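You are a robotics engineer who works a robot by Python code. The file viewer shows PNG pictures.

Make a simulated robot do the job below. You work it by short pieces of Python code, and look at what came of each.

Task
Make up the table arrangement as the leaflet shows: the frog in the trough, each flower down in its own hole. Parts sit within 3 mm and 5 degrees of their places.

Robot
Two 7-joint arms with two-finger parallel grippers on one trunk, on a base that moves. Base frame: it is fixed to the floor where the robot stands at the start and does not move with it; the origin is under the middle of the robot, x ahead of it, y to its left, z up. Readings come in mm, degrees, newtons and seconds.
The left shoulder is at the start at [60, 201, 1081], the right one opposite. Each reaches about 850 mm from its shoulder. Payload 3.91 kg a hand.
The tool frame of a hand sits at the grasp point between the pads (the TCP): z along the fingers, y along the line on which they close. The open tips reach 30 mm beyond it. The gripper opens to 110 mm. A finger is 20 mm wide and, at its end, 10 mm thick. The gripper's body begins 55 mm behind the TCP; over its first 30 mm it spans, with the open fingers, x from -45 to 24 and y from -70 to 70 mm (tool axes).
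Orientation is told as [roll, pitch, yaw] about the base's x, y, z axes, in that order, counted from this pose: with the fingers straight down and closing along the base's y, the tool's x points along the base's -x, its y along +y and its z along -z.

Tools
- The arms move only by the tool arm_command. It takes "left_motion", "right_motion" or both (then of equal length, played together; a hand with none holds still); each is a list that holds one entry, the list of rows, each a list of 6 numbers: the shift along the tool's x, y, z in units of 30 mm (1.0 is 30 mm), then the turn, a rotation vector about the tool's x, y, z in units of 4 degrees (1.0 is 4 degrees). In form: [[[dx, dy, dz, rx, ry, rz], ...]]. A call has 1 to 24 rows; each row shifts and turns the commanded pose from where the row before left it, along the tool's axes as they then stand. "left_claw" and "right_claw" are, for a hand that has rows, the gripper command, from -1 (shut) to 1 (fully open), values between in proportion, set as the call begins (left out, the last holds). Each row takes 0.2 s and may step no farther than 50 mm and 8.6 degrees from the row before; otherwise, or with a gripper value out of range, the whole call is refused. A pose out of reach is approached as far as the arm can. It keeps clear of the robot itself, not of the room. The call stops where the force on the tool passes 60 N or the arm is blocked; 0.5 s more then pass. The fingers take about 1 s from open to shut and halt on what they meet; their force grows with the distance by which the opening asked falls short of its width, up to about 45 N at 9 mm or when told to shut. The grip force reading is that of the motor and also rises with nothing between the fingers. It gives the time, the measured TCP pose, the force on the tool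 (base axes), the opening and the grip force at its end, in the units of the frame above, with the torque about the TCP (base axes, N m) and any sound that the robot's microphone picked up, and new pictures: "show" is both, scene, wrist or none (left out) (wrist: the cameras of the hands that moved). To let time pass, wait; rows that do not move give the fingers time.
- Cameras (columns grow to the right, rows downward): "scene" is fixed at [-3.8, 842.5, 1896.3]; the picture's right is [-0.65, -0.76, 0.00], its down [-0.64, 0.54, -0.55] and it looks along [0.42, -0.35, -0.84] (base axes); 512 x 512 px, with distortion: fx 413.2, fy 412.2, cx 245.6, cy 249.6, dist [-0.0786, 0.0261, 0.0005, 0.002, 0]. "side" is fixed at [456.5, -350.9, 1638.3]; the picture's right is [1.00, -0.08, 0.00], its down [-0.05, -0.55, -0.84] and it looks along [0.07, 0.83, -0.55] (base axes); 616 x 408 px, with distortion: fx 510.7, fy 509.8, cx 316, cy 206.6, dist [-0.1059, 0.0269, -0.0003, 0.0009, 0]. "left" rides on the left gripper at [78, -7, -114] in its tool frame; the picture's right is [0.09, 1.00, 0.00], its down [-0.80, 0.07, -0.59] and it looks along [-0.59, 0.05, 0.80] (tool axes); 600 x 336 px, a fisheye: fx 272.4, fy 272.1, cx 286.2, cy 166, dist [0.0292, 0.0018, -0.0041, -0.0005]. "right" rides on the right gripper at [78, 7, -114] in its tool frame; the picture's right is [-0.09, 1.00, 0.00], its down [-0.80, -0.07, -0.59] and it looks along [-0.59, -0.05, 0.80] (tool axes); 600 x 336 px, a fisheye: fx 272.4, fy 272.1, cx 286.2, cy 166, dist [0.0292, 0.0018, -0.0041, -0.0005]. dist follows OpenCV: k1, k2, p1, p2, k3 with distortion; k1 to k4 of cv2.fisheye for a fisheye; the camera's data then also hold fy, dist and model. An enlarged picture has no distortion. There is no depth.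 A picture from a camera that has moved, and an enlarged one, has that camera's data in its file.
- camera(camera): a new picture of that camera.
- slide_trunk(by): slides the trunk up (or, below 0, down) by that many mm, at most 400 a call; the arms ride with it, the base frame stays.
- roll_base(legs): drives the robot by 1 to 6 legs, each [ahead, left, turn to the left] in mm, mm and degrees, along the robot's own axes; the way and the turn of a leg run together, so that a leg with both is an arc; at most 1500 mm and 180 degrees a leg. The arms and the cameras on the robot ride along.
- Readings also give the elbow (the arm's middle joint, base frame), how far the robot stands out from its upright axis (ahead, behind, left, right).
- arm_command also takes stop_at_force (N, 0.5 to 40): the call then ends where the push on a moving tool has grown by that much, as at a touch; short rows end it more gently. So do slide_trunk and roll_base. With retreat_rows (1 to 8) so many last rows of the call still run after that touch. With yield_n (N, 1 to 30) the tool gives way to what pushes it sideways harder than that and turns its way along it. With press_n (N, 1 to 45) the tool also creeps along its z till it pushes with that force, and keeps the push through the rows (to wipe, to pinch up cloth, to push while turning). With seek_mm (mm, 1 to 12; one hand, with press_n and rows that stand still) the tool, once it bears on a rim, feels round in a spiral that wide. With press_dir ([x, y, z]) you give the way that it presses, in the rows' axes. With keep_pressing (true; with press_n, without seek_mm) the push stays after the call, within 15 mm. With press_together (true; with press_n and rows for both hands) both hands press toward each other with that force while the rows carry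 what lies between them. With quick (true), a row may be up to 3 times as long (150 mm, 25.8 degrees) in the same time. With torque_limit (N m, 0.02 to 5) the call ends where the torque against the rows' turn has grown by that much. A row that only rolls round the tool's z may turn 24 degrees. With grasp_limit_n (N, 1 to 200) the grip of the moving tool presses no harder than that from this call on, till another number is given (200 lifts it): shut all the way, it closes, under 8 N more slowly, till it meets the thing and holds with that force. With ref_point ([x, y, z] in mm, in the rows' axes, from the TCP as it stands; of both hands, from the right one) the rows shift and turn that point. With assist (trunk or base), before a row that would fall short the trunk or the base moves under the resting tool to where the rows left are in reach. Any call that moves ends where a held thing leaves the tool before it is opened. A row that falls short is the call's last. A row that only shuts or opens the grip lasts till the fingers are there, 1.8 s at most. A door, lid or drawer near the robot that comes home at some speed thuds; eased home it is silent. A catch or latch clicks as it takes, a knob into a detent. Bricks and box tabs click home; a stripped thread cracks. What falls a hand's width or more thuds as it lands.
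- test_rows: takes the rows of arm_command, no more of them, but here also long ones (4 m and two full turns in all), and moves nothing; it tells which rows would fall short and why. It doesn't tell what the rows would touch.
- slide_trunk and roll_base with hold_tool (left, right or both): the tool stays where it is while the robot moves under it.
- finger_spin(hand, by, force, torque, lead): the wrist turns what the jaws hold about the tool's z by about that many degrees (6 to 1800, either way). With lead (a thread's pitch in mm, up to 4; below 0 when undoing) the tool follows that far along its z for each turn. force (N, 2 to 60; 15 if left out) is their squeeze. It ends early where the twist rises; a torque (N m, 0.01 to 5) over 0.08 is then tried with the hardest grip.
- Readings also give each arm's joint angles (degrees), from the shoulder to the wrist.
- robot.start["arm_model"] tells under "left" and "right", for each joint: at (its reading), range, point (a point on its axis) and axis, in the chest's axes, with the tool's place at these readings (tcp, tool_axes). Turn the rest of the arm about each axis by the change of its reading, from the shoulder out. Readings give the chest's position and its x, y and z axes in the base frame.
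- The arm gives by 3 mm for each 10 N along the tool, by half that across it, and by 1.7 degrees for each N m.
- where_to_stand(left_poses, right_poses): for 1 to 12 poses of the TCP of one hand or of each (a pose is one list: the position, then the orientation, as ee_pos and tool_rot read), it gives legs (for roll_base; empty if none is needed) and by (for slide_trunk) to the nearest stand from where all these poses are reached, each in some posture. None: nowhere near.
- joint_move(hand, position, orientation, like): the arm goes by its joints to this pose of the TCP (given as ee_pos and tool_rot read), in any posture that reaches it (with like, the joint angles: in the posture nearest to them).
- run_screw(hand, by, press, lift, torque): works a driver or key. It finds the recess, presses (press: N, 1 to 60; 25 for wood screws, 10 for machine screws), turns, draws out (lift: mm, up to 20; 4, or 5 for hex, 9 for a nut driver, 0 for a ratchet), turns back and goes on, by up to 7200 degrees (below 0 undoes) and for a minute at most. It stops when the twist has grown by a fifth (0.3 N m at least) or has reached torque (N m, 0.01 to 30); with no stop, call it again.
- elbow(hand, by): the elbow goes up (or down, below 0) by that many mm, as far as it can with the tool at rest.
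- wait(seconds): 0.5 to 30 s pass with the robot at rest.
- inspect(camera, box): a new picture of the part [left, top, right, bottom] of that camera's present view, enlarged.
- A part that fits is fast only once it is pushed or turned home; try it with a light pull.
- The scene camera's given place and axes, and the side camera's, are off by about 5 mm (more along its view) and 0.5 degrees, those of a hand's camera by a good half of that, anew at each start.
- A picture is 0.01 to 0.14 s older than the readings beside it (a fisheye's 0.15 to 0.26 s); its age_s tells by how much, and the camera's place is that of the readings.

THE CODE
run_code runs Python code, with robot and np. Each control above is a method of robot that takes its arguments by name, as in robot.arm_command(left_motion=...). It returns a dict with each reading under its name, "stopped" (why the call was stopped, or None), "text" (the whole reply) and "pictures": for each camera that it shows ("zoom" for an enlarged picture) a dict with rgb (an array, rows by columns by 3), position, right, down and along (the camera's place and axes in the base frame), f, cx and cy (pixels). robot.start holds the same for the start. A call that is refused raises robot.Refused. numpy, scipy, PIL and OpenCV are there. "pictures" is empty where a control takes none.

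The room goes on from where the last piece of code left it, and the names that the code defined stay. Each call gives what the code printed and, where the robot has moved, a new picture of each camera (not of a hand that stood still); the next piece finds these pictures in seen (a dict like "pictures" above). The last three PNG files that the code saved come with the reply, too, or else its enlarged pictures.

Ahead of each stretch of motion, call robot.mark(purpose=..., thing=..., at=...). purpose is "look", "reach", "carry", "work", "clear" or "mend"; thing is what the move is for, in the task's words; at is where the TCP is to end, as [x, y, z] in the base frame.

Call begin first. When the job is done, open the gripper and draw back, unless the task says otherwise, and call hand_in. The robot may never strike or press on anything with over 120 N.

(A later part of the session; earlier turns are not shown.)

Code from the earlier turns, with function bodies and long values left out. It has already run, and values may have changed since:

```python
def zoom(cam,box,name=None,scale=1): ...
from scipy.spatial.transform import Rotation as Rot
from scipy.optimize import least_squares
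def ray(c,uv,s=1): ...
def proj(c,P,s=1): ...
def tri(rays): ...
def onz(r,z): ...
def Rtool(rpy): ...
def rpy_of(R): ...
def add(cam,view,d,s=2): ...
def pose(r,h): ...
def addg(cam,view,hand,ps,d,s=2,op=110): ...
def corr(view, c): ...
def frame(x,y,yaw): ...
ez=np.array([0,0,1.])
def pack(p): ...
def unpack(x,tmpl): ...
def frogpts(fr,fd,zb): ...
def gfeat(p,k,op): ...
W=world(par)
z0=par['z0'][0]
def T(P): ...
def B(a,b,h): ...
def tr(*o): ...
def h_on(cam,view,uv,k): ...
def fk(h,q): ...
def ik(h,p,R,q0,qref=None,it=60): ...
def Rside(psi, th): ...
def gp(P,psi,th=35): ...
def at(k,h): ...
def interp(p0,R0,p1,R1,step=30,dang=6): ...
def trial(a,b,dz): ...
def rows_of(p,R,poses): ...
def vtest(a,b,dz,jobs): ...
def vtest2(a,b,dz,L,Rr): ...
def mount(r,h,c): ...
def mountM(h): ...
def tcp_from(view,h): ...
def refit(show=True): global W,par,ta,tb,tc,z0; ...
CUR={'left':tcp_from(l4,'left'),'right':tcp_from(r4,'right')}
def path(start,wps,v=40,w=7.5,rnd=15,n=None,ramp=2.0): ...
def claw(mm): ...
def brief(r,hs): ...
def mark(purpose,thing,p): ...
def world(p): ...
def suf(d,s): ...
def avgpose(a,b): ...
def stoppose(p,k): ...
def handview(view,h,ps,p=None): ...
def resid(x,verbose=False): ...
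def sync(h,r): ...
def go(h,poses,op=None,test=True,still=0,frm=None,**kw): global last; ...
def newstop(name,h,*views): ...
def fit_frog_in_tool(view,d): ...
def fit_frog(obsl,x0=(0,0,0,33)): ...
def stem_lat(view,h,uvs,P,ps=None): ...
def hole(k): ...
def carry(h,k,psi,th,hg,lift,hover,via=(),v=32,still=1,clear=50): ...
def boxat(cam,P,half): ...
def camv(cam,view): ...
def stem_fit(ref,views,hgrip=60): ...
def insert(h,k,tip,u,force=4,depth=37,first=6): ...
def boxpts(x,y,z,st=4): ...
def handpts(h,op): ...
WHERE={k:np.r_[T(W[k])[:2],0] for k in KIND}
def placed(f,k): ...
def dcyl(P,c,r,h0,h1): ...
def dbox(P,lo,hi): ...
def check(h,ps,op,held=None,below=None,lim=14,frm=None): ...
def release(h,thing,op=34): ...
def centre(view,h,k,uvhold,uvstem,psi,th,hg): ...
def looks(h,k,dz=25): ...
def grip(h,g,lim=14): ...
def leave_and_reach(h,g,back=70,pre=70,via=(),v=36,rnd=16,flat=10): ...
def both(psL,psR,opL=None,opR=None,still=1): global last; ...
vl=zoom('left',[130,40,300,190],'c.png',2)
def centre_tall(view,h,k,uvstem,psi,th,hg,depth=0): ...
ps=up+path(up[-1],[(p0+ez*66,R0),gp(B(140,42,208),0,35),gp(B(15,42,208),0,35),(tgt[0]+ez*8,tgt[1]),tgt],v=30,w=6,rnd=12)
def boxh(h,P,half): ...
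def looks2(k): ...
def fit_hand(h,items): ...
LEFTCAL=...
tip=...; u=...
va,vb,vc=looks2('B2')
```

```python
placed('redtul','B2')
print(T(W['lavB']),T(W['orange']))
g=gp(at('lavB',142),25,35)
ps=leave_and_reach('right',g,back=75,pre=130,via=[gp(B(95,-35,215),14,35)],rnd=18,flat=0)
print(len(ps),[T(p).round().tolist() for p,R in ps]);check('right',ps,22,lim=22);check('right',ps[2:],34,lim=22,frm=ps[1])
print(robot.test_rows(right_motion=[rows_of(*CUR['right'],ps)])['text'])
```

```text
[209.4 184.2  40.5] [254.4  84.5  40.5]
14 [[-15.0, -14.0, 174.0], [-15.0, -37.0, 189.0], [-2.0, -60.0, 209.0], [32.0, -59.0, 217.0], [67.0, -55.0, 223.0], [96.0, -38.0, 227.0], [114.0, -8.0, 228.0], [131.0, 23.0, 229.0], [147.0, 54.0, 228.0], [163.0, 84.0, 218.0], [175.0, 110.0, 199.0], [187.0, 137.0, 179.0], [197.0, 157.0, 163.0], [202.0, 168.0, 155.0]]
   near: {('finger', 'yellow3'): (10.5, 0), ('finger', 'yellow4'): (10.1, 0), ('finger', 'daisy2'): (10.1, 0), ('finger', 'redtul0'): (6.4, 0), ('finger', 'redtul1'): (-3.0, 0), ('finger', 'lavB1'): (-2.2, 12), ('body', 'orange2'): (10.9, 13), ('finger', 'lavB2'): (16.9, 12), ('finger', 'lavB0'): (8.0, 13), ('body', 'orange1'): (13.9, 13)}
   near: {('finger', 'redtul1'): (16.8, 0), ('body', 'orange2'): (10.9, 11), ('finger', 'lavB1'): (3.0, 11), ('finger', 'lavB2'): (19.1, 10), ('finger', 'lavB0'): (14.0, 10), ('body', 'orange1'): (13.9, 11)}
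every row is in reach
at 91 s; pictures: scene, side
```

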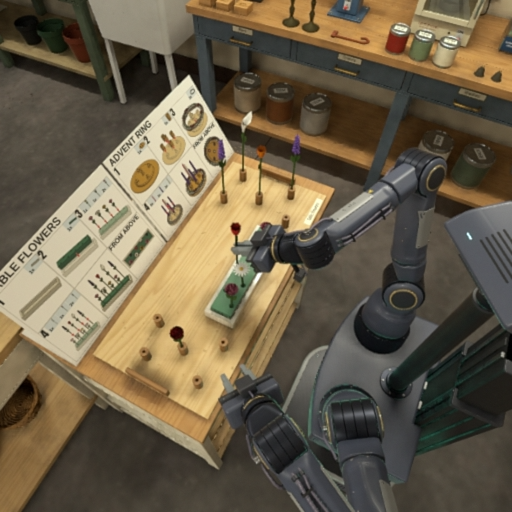

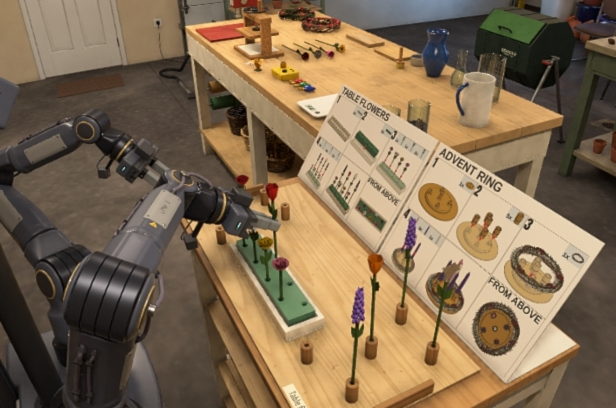

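```python
WHERE['orange']=np.array([252.5,82,0.]);WHERE['pinkA'][:2]+=[4,1.5]
release('right','red tulip',op=30)
g=gp(at('lavB',142),30,35)
ps=leave_and_reach('right',g,back=78,pre=130,via=[gp(B(95,-35,215),16,35)],rnd=18,flat=0)
check('right',ps,30,lim=22)
mark('reach','lavender',g[0])
r=go('right',ps,still=1)
va=zoom('right',[200,0,380,200],'a.png',2)
vb=zoom('side',boxat('side',at('lavB',150),65),'b.png',2)
```

```text
right t 91.8 stop None T [-14.8  -1.5 166. ] rpy [-0.25, -55.88, 23.47] | read [-14.1  -0.9 165.2] F [0.4, 0.0, -0.3] M [0.0, 0.04, -0.01] open 30.1 0.1 
   q [-9.2, 15.3, 46.4, 105.6, -77.9, 62.8, 80.8] elbow [ 258. -314.  325.] trunk [-348.0, 242.0]
    ["right joints allow a turn about the tool's z of: [90.0, -250.0]"]
   near: {('finger', 'yellow3'): (10.0, 0), ('finger', 'yellow4'): (9.4, 1), ('finger', 'daisy2'): (9.7, 0), ('finger', 'redtul0'): (9.8, 0), ('finger', 'redtul1'): (-1.0, 0), ('finger', 'lavB1'): (1.0, 13), ('finger', 'lavB2'): (18.3, 12), ('body', 'orange2'): (16.4, 13), ('finger', 'lavB0'): (12.0, 12), ('body', 'orange1'): (19.4, 13)}
right t 95.7 stop None T [199.3 168.4 155.9] rpy [-1.01, -55.09, -6.5] | read [200.  168.  155.8] F [0.0, 0.5, -1.4] M [0.01, 0.0, 0.01] open 30.1 0.1 
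   q [4.2, 27.8, 32.6, 79.6, -85.1, 65.3, 74.9] elbow [ 278. -243.  291.] trunk [-348.0, 242.0]
    ["right joints allow a turn about the tool's z of: [90.0, -240.0]"]
   off aim (a,b,h) [-1.14, -0.15, 1.33] deg [-0.59, -0.02, -0.16]
at 96 s; pictures: scene, right, side, a.png, b.png
```

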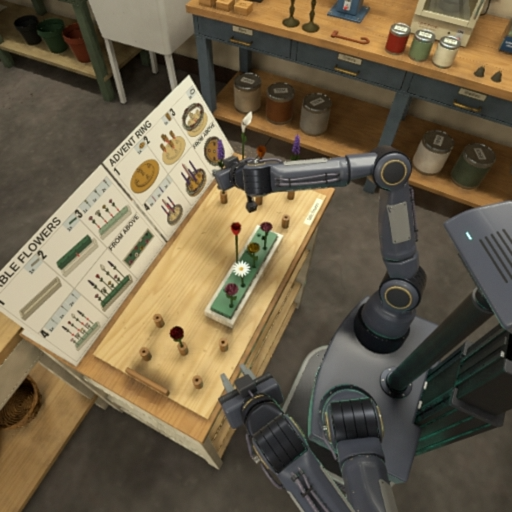

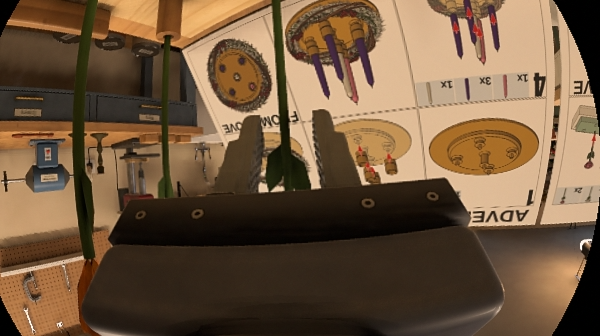

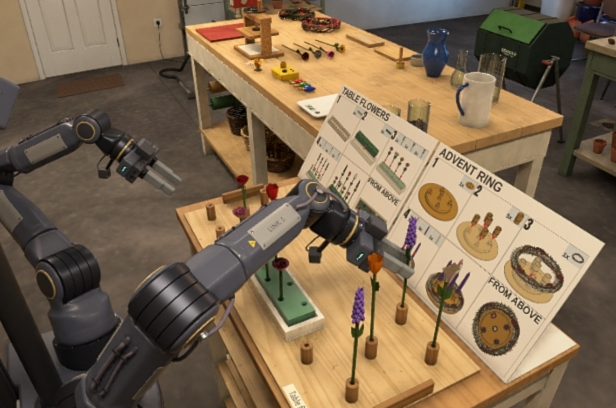

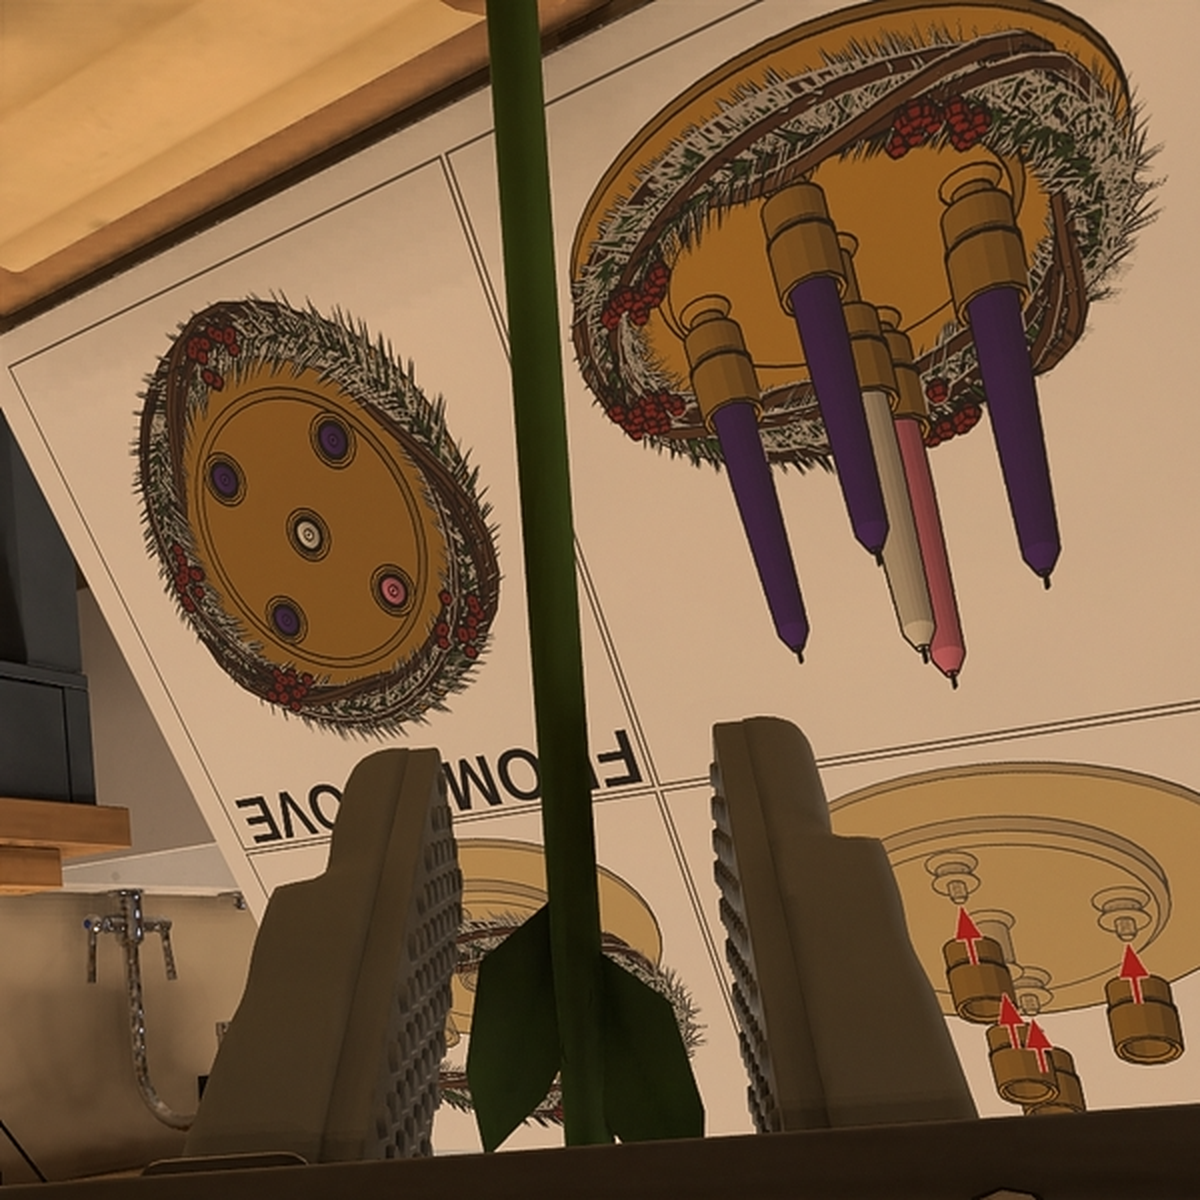

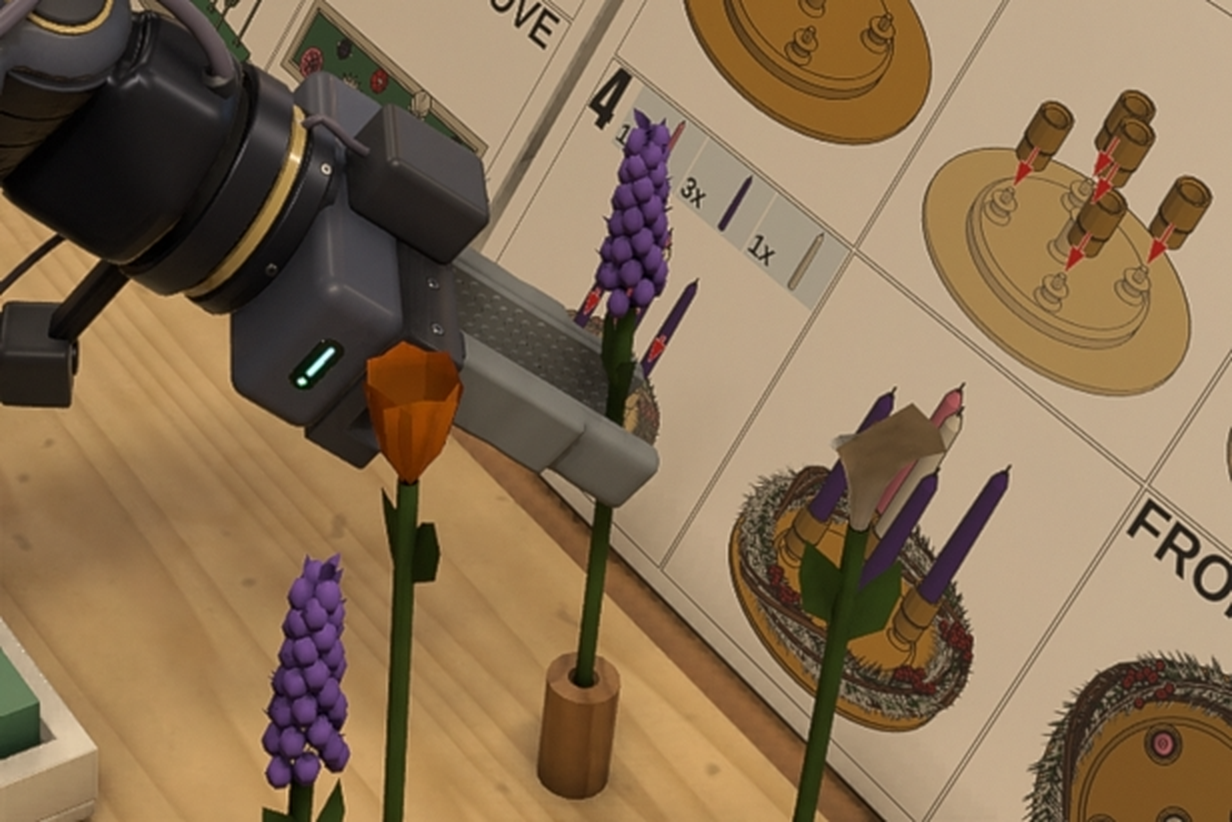

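```python
g=centre_tall(va,'right','lavB',[(513,20),(546.5,500),(572,870)],30,35,139,depth=-0.5)
r=go('right',[g],op=0,still=8,grasp_limit_n=14)
assert 3<r['right_opening']<8 and r['right_grasp_force']>8
mark('carry','lavender',gp(np.r_[hole('B1')[:2],z0+150],0,35)[0])
p0,R0=CUR['right'];tgt=gp(np.r_[hole('B1')[:2],z0+139+55],0,35)
up=[(p0+ez*d,R0) for d in (5,15,27,39,50)]
ps=up+path(up[-1],[(p0+ez*75,R0),gp(B(110,135,288),20,35),gp(B(-60,68,292),3,35),(tgt[0]+ez*75,tgt[1]),tgt],v=34,w=6,rnd=16)
print(len(ps),[T(p).round().tolist() for p,R in ps])
check('right',ps,5,held='lavB',below=139,lim=32)
print(robot.test_rows(right_motion=[rows_of(*CUR['right'],ps)])['text'])
```

```text
lateral [-0.74, -1.07, -1.36] at [51.0, 105.0, 146.0] correction [0.9, -0.28, -4.33]
right t 97.6 stop None T [200.5 168.9 150.9] rpy [-0.0, -54.88, -7.28] | read [201.  168.7 151. ] F [0.3, -1.4, 0.2] M [-0.1, -0.02, -0.02] open 4.5 24.4 
   q [4.6, 27.6, 32.4, 80.3, -85.0, 64.4, 75.6] elbow [ 275. -245.  291.] trunk [-348.0, 242.0]
    ["right joints allow a turn about the tool's z of: [90.0, -240.0]"]
   off aim (a,b,h) [0.29, 0.81, -0.74] deg [0.01, 0.12, -0.1]
20 [[200.0, 169.0, 156.0], [200.0, 169.0, 166.0], [200.0, 169.0, 178.0], [200.0, 169.0, 190.0], [200.0, 169.0, 201.0], [198.0, 168.0, 217.0], [180.0, 158.0, 241.0], [156.0, 146.0, 260.0], [133.0, 133.0, 278.0], [108.0, 120.0, 295.0], [79.0, 108.0, 301.0], [48.0, 95.0, 302.0], [18.0, 83.0, 303.0], [-12.0, 70.0, 303.0], [-42.0, 57.0, 304.0], [-65.0, 37.0, 298.0], [-78.0, 11.0, 284.0], [-83.0, -0.0, 255.0], [-83.0, -1.0, 223.0], [-83.0, -1.0, 207.0]]
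   near: {('body', 'orange1'): (19.6, 0), ('body', 'orange2'): (16.6, 0), ('cam', 'pinkA3'): (27.2, 0), ('cam', 'pinkA4'): (30.6, 0), ('held', 'daisy2'): (19.1, 19), ('finger', 'redtul2'): (30.6, 18), ('held', 'pinkB3'): (26.2, 19), ('held', 'pinkB1'): (31.3, 19), ('held', 'daisy1'): (31.2, 19), ('held', 'frog'): (12.0, 19), ('held', 'trough'): (26.5, 19)}
every row is in reach
at 98 s; pictures: scene, right, side
```

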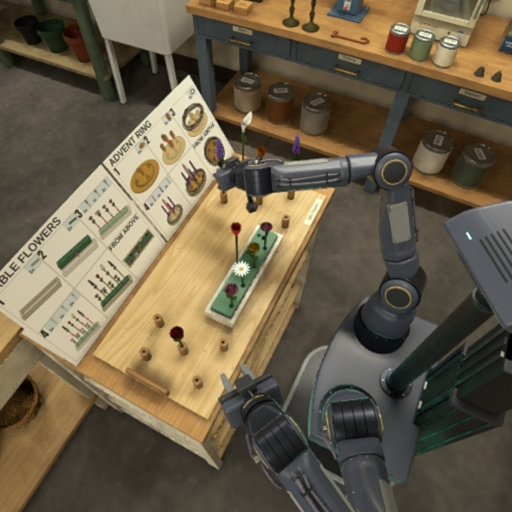

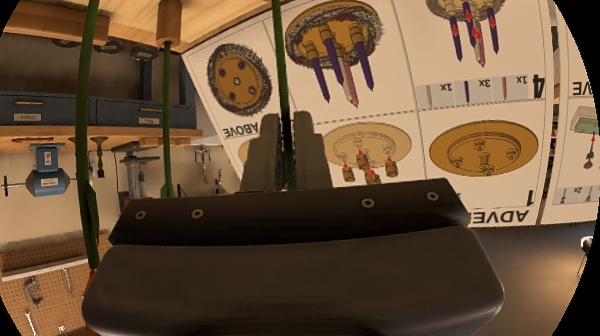

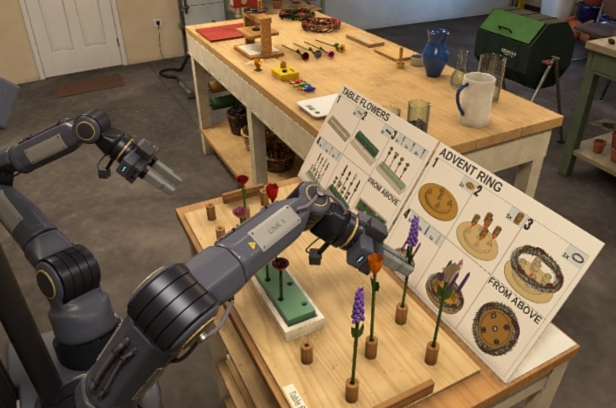

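```python
r=go('right',ps,still=2)
va,vb,vc=looks2('B1')
```

```text
right t 102.3 stop None T [-83.7  -4.3 207.8] rpy [0.61, -55.06, 22.48] | read [-82.8  -4.6 207.7] F [-0.7, 0.0, -0.1] M [0.02, 0.0, 0.0] open 5.2 14.0 
   q [-22.4, 25.1, 45.8, 90.8, -78.5, 75.8, 78.9] elbow [ 216. -270.  320.] trunk [-348.0, 242.0]
    ["right joints allow a turn about the tool's z of: [90.0, -250.0]"]
   off aim (a,b,h) [-0.69, -3.55, 1.22] deg [0.35, 0.08, 0.16]
left [689.8 126.5]
side [633.6 661. ]
scene [530.6 695.4]
at 102 s; pictures: scene, right, side, a.png, b.png, c.png
```

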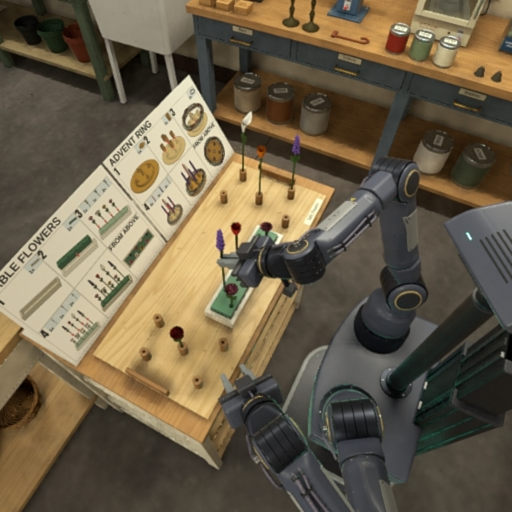

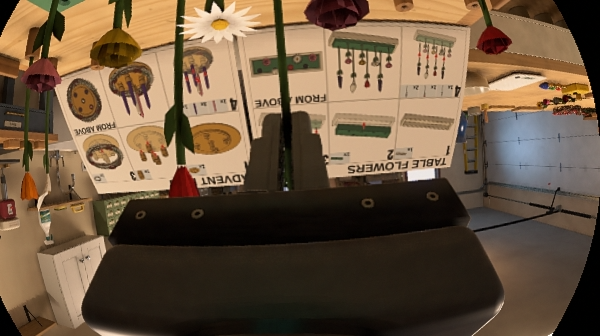

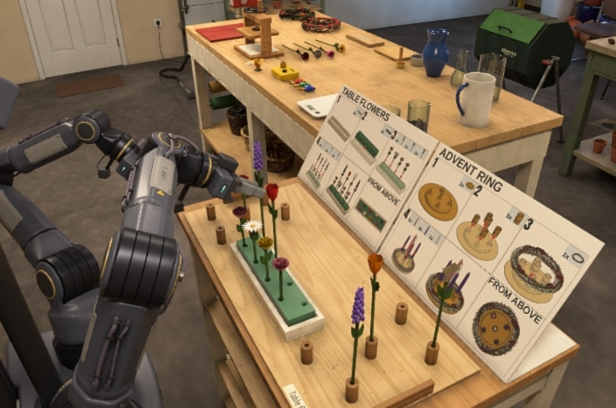

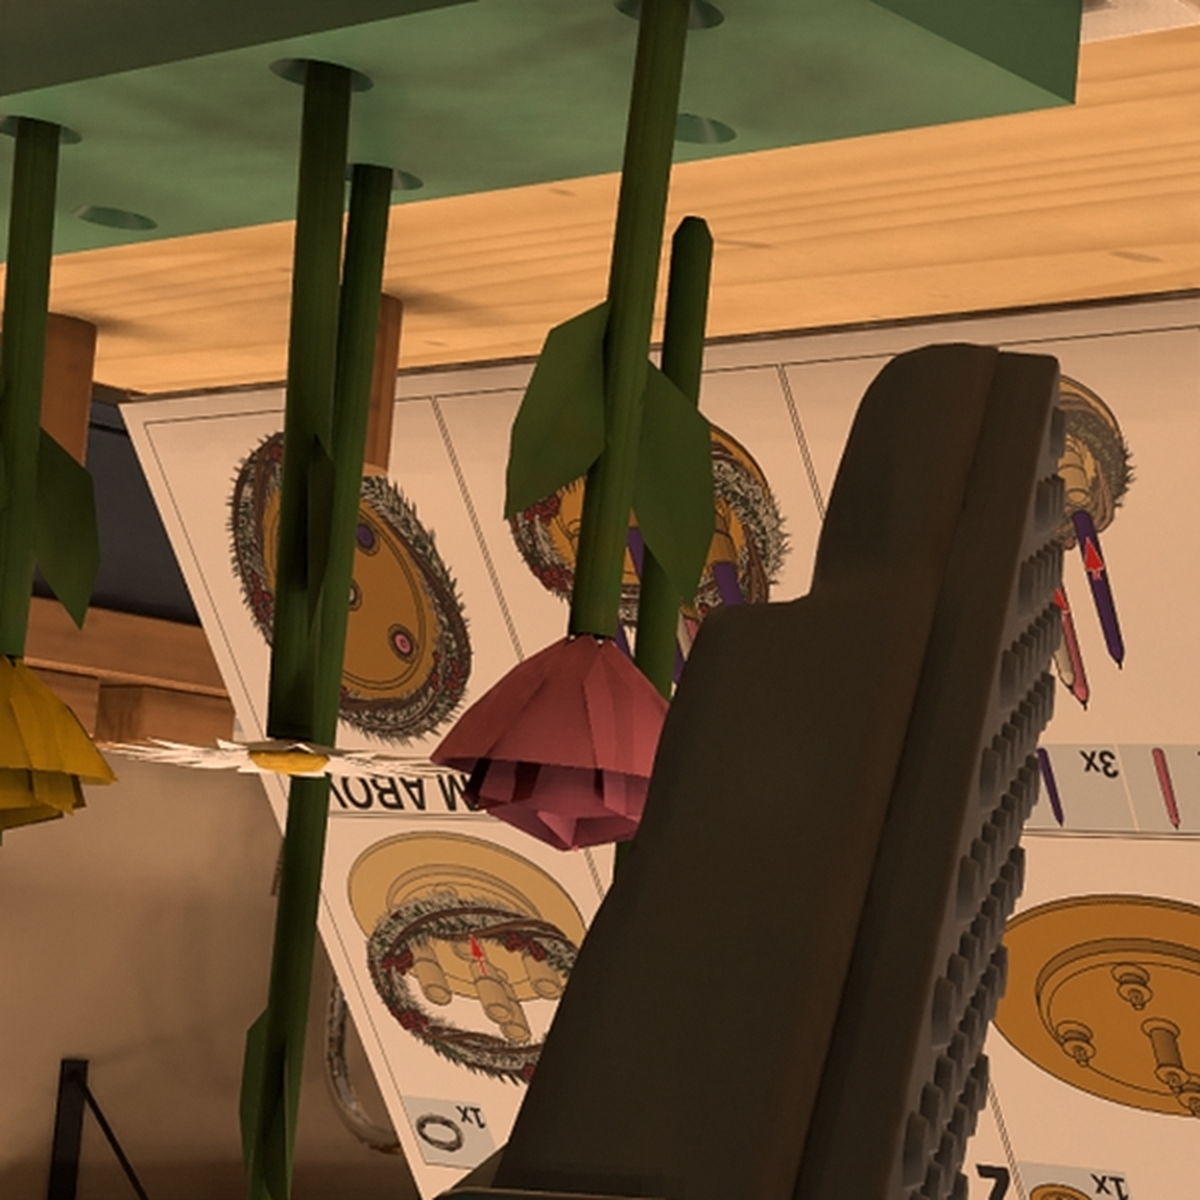

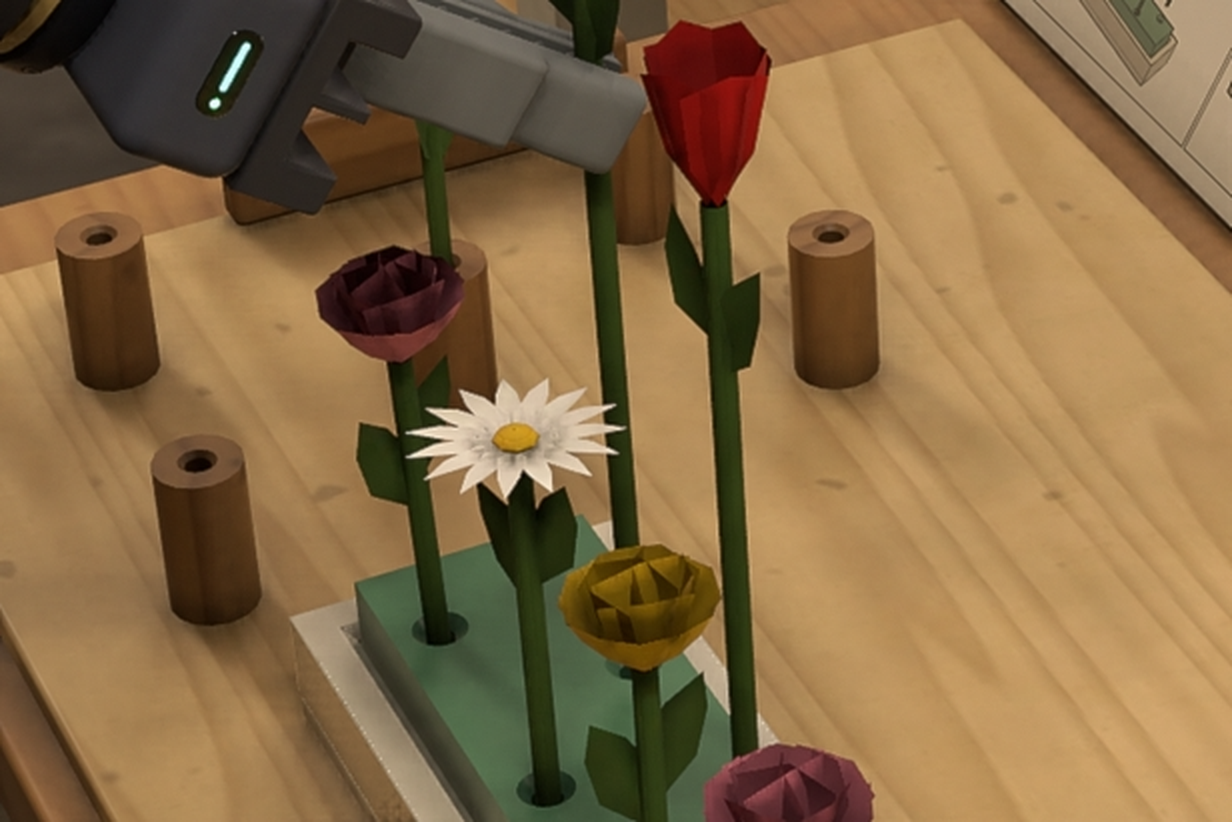

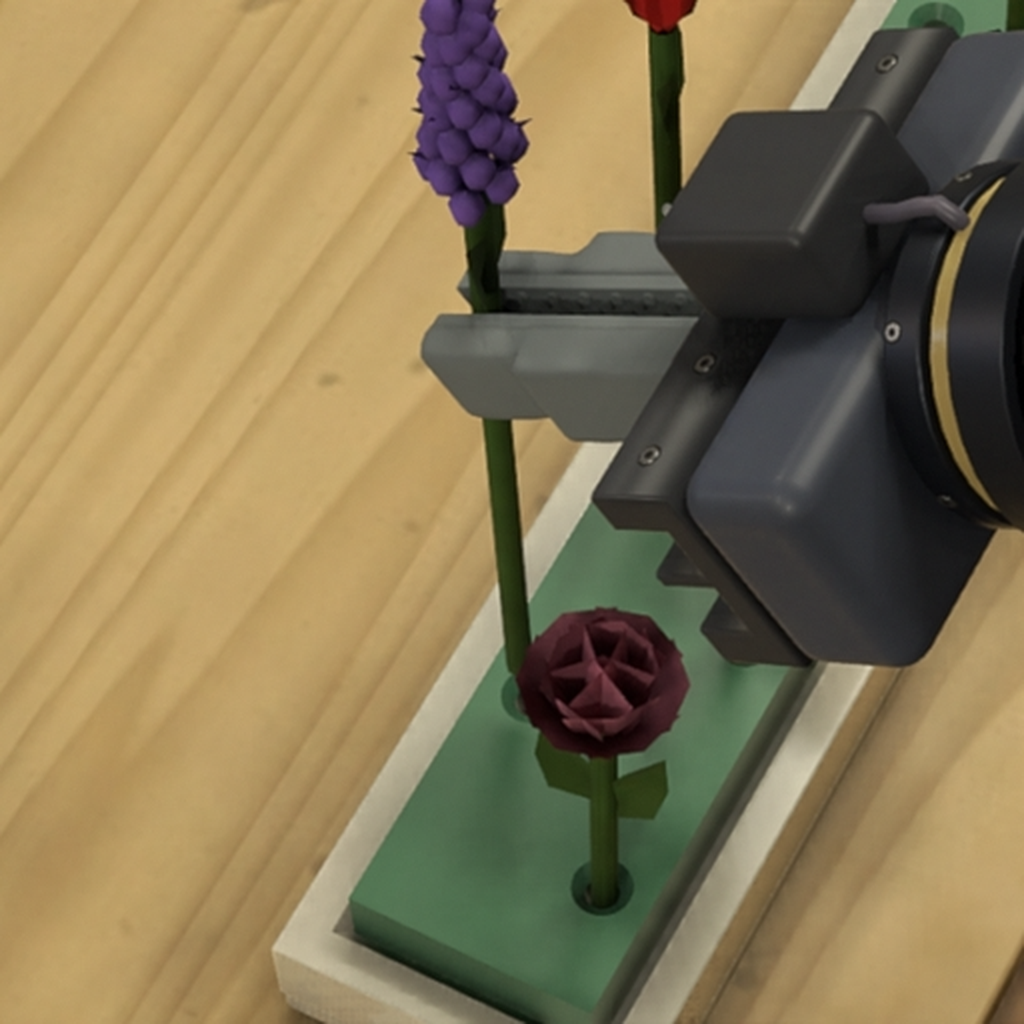

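```python
for nm,v,d in(('left',va,{'hF2_3':(321,76),'hB3_3':(114,217),'fBL_3':(1076,103)}),('side',vb,{'hF1_3':(440,628),'hF2_3':(546,789)}),('scene',vc,{'hF1_3':(602,887)})):
    print(nm,[(proj(camv(nm,v),W[k],2)[0]-uv).round(1).tolist() for k,uv in d.items()])
tip,u=stem_fit(hole('B1'),[('left',va,(690.5,127.5),[(691.5,260),(655.5,650)],(693,216)),('side',vb,None,[(599.5,190),(624.5,530)],None),('scene',vc,None,[(487,305),(498.5,435),(515.5,630)],None)])
assert np.linalg.norm((tip-hole('B1'))[:2])<7 and u[2]>0.997
r=insert('right','B1',tip,u,first=4,force=6,depth=36)
va,vb,vc=looks2('B1')
```

```text
left [[1.7, -2.1], [1.0, 1.0], [0.2, -1.6]]
side [[-0.4, -0.5], [-0.2, -2.3]]
scene [[-0.6, 0.0]]
  shift left [-0.08, -0.09, -0.12]
tip off (a,b,h) [-1.69, 0.83, 12.48] lean (a,b) deg [0.51, -0.11] res [-0.09, -0.1, -0.04, 0.02, -0.16, 0.0, 0.05, -0.02, 0.06, 0.24]
right t 105.3 stop stopped in row 12 (right hand): the force on the tool changed by as much as was asked; the commanded pose now lies on the row's line, as far along as the tool got T [-82.3  -3.2 163. ] rpy [-0.49, -54.83, 23.41] | read [-81.7  -3.3 162.8] F [0.5, 0.4, -0.6] M [0.08, 0.0, 0.01] open 5.2 14.6 
   q [-20.6, 26.6, 45.3, 97.5, -81.9, 73.0, 85.3] elbow [ 214. -258.  316.] trunk [-348.0, 242.0]
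    ["right joints allow a turn about the tool's z of: [80.0, -250.0]", "stopped in row 12 (right hand): the force on the tool changed by as much as was asked; the commanded pose now lies on the row's line, as far along as the tool got"]
   off aim (a,b,h) [1.06, 1.66, 3.6] deg [-0.17, 0.06, 0.02]
   tip now rel. hole [1.4, 1.3, -32.4]
left [689.8 126.5]
side [633.6 661. ]
scene [530.6 695.4]
at 105 s; pictures: scene, right, side, a.png, b.png, c.png
```

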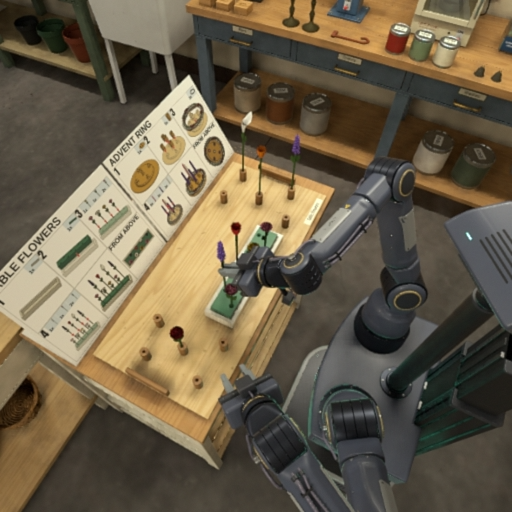

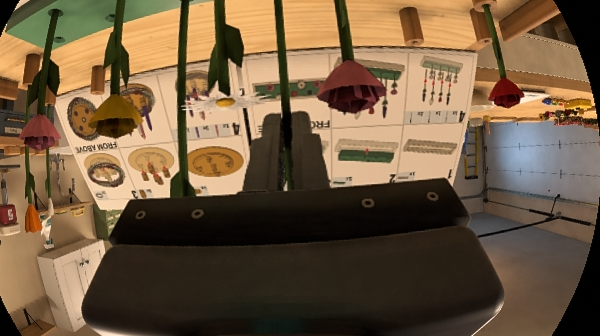

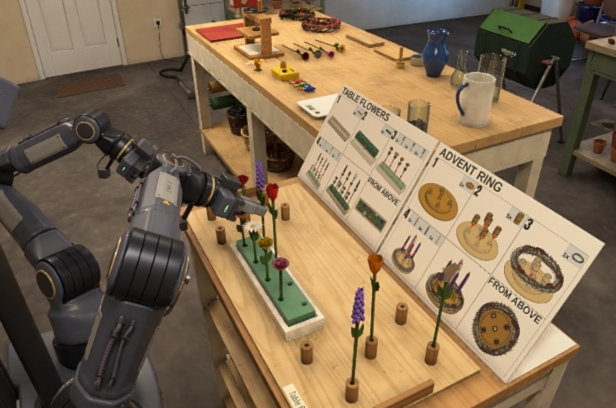

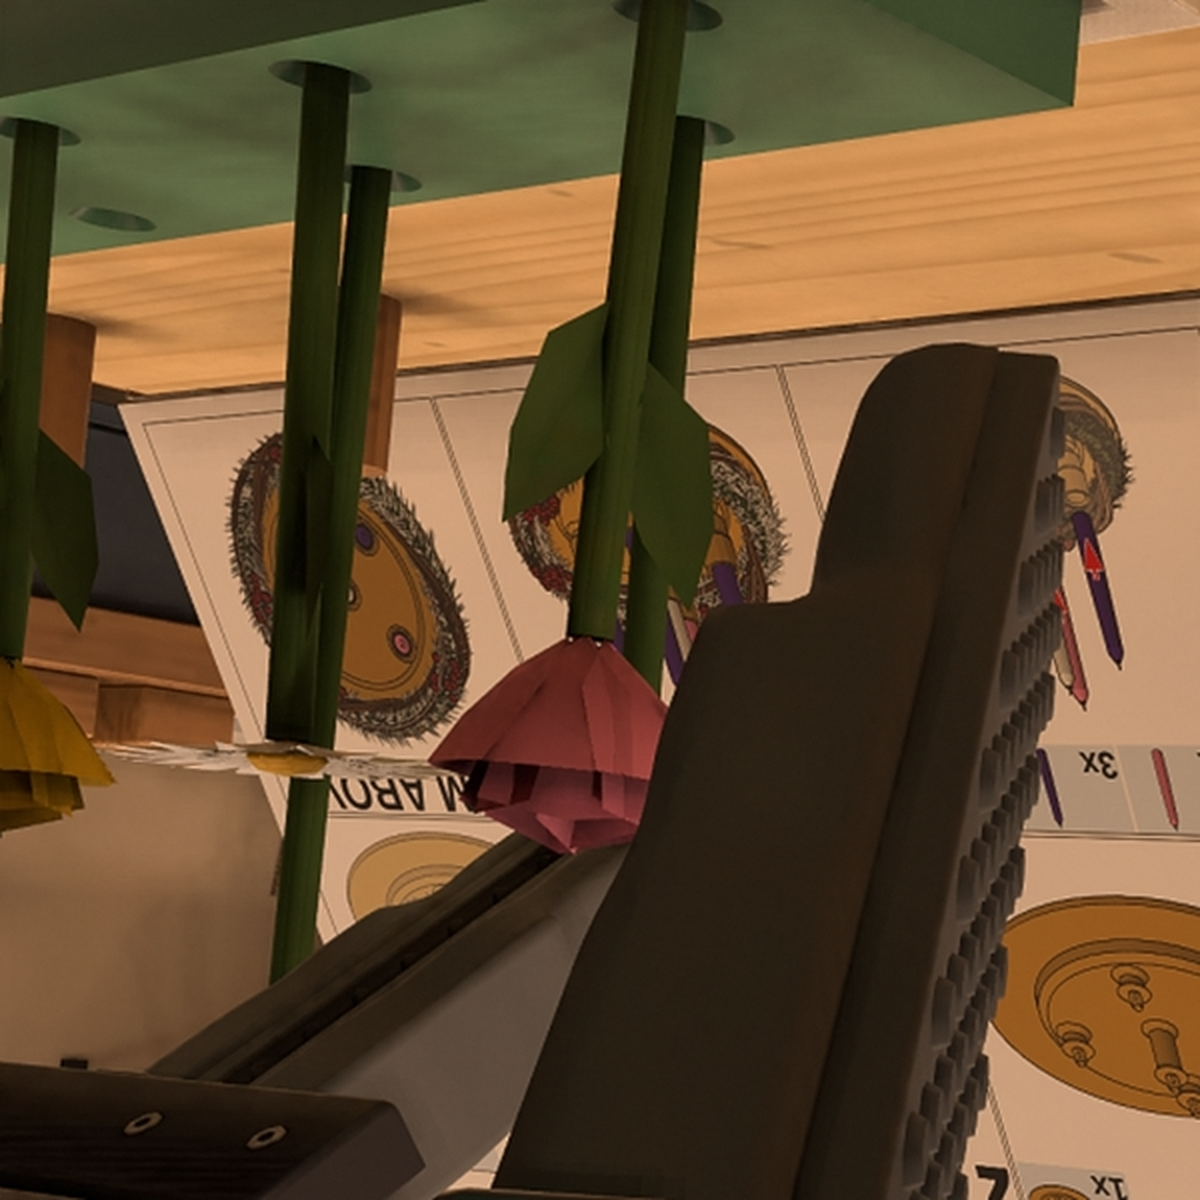

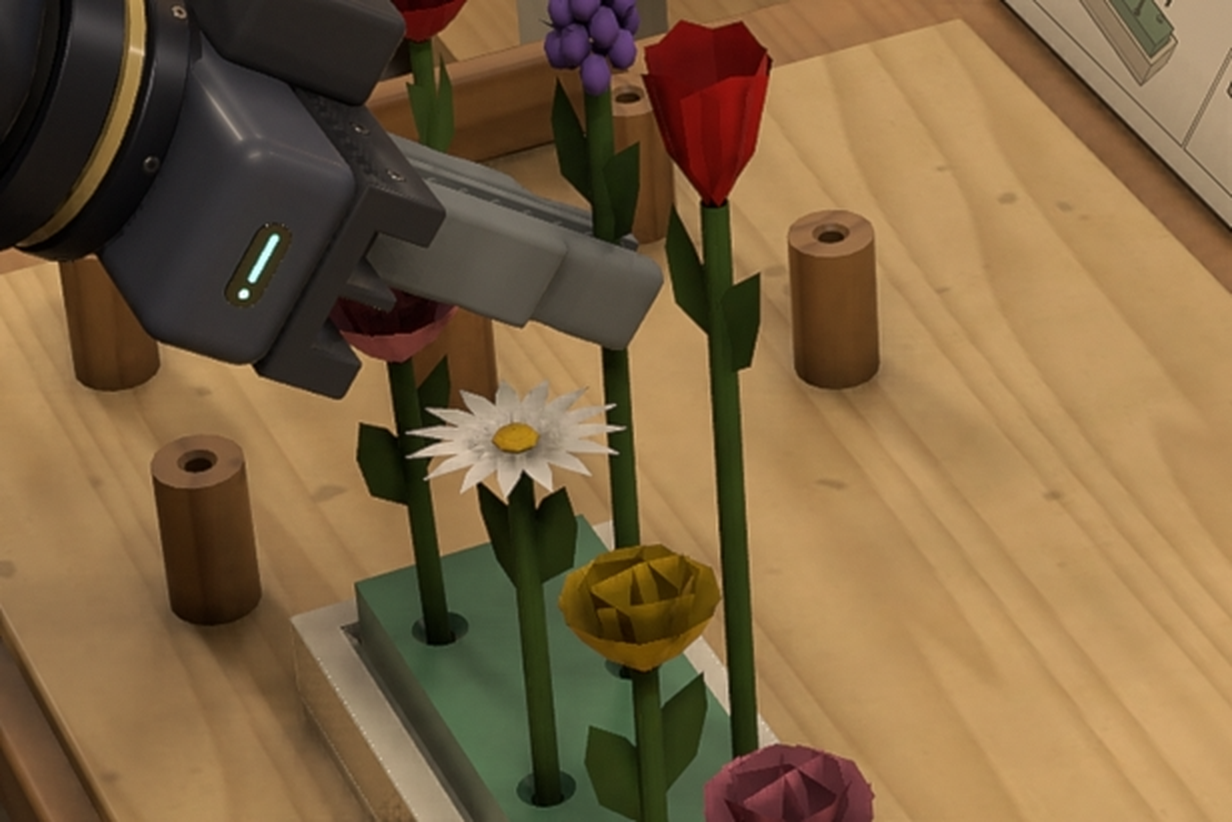

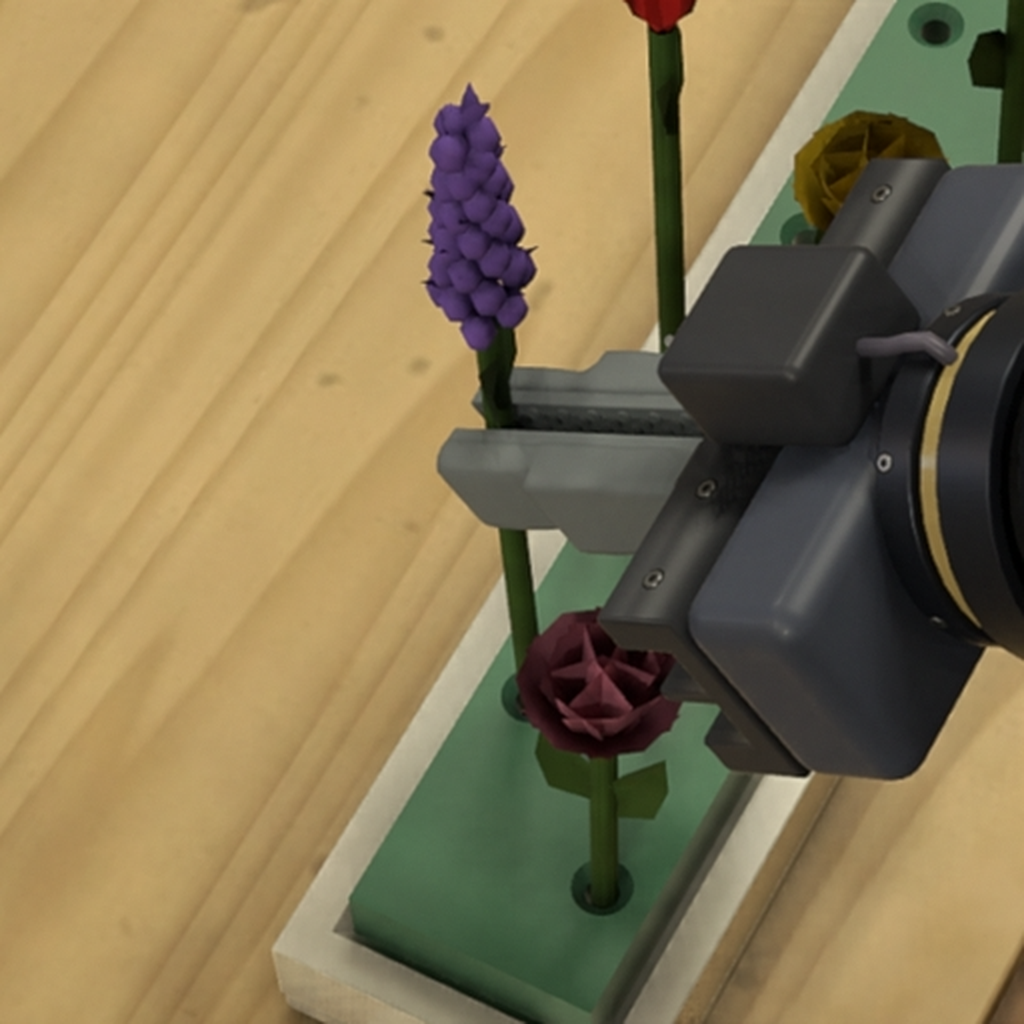

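```python
placed('lavB','B1')
release('right','lavender',op=28)
g=gp(at('lavA',139),0,35)
ps=leave_and_reach('right',g,back=90,pre=85,rnd=18,flat=0,v=40)
check('right',ps,30,lim=20)
mark('reach','lavender',g[0])
r=go('right',ps,op=32,still=1)
va=zoom('right',[200,0,380,200],'a.png',2)
vb=zoom('side',boxat('side',at('lavA',150),75),'b.png',2)
```

```text
right t 106.0 stop None T [-81.7  -3.3 163.4] rpy [-0.5, -55.03, 23.38] | read [-81.6  -3.4 162.8] F [0.0, -0.2, -0.3] M [0.01, 0.01, -0.02] open 27.9 0.1 
   q [-20.7, 26.5, 45.2, 97.7, -82.0, 72.9, 85.5] elbow [ 214. -258.  316.] trunk [-348.0, 242.0]
    ["right joints allow a turn about the tool's z of: [80.0, -250.0]"]
   near: {('finger', 'pinkB3'): (7.0, 0), ('finger', 'pinkB4'): (6.8, 1), ('finger', 'daisy2'): (6.3, 0), ('finger', 'lavB0'): (10.7, 0), ('finger', 'lavB1'): (1.0, 0), ('finger', 'lavA1'): (1.8, 15), ('finger', 'lavA0'): (12.0, 14)}
right t 110.4 stop None T [319.7 -13.6 152.1] rpy [-0.59, -55.16, 22.99] | read [319.8 -13.8 151.7] F [0.2, -0.3, -0.6] M [-0.01, -0.02, 0.01] open 32.1 0.1 
   q [-21.9, -17.0, -27.8, 110.5, -25.1, 28.6, -3.8] elbow [ 307. -491.  303.] trunk [-348.0, 242.0]
    ["right joints allow a turn about the tool's z of: [250.0, -200.0]"]
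   off aim (a,b,h) [0.33, -0.3, 0.5] deg [-0.25, -0.28, -0.32]
Traceback (most recent call last):
  File "code68", line 10, in <module>
    vb=zoom('side',boxat('side',at('lavA',150),75),'b.png',2)
  File "code2", line 5, in zoom
    z=robot.inspect(camera=cam,box=list(box))['pictures']['zoom']
      ~~~~~~~~~~~~~^^^^^^^^^^^^^^^^^^^^^^^^^^
Refused: 413 is not a number from 0 to 408
at 110 s; pictures: scene, right, side, a.png
```

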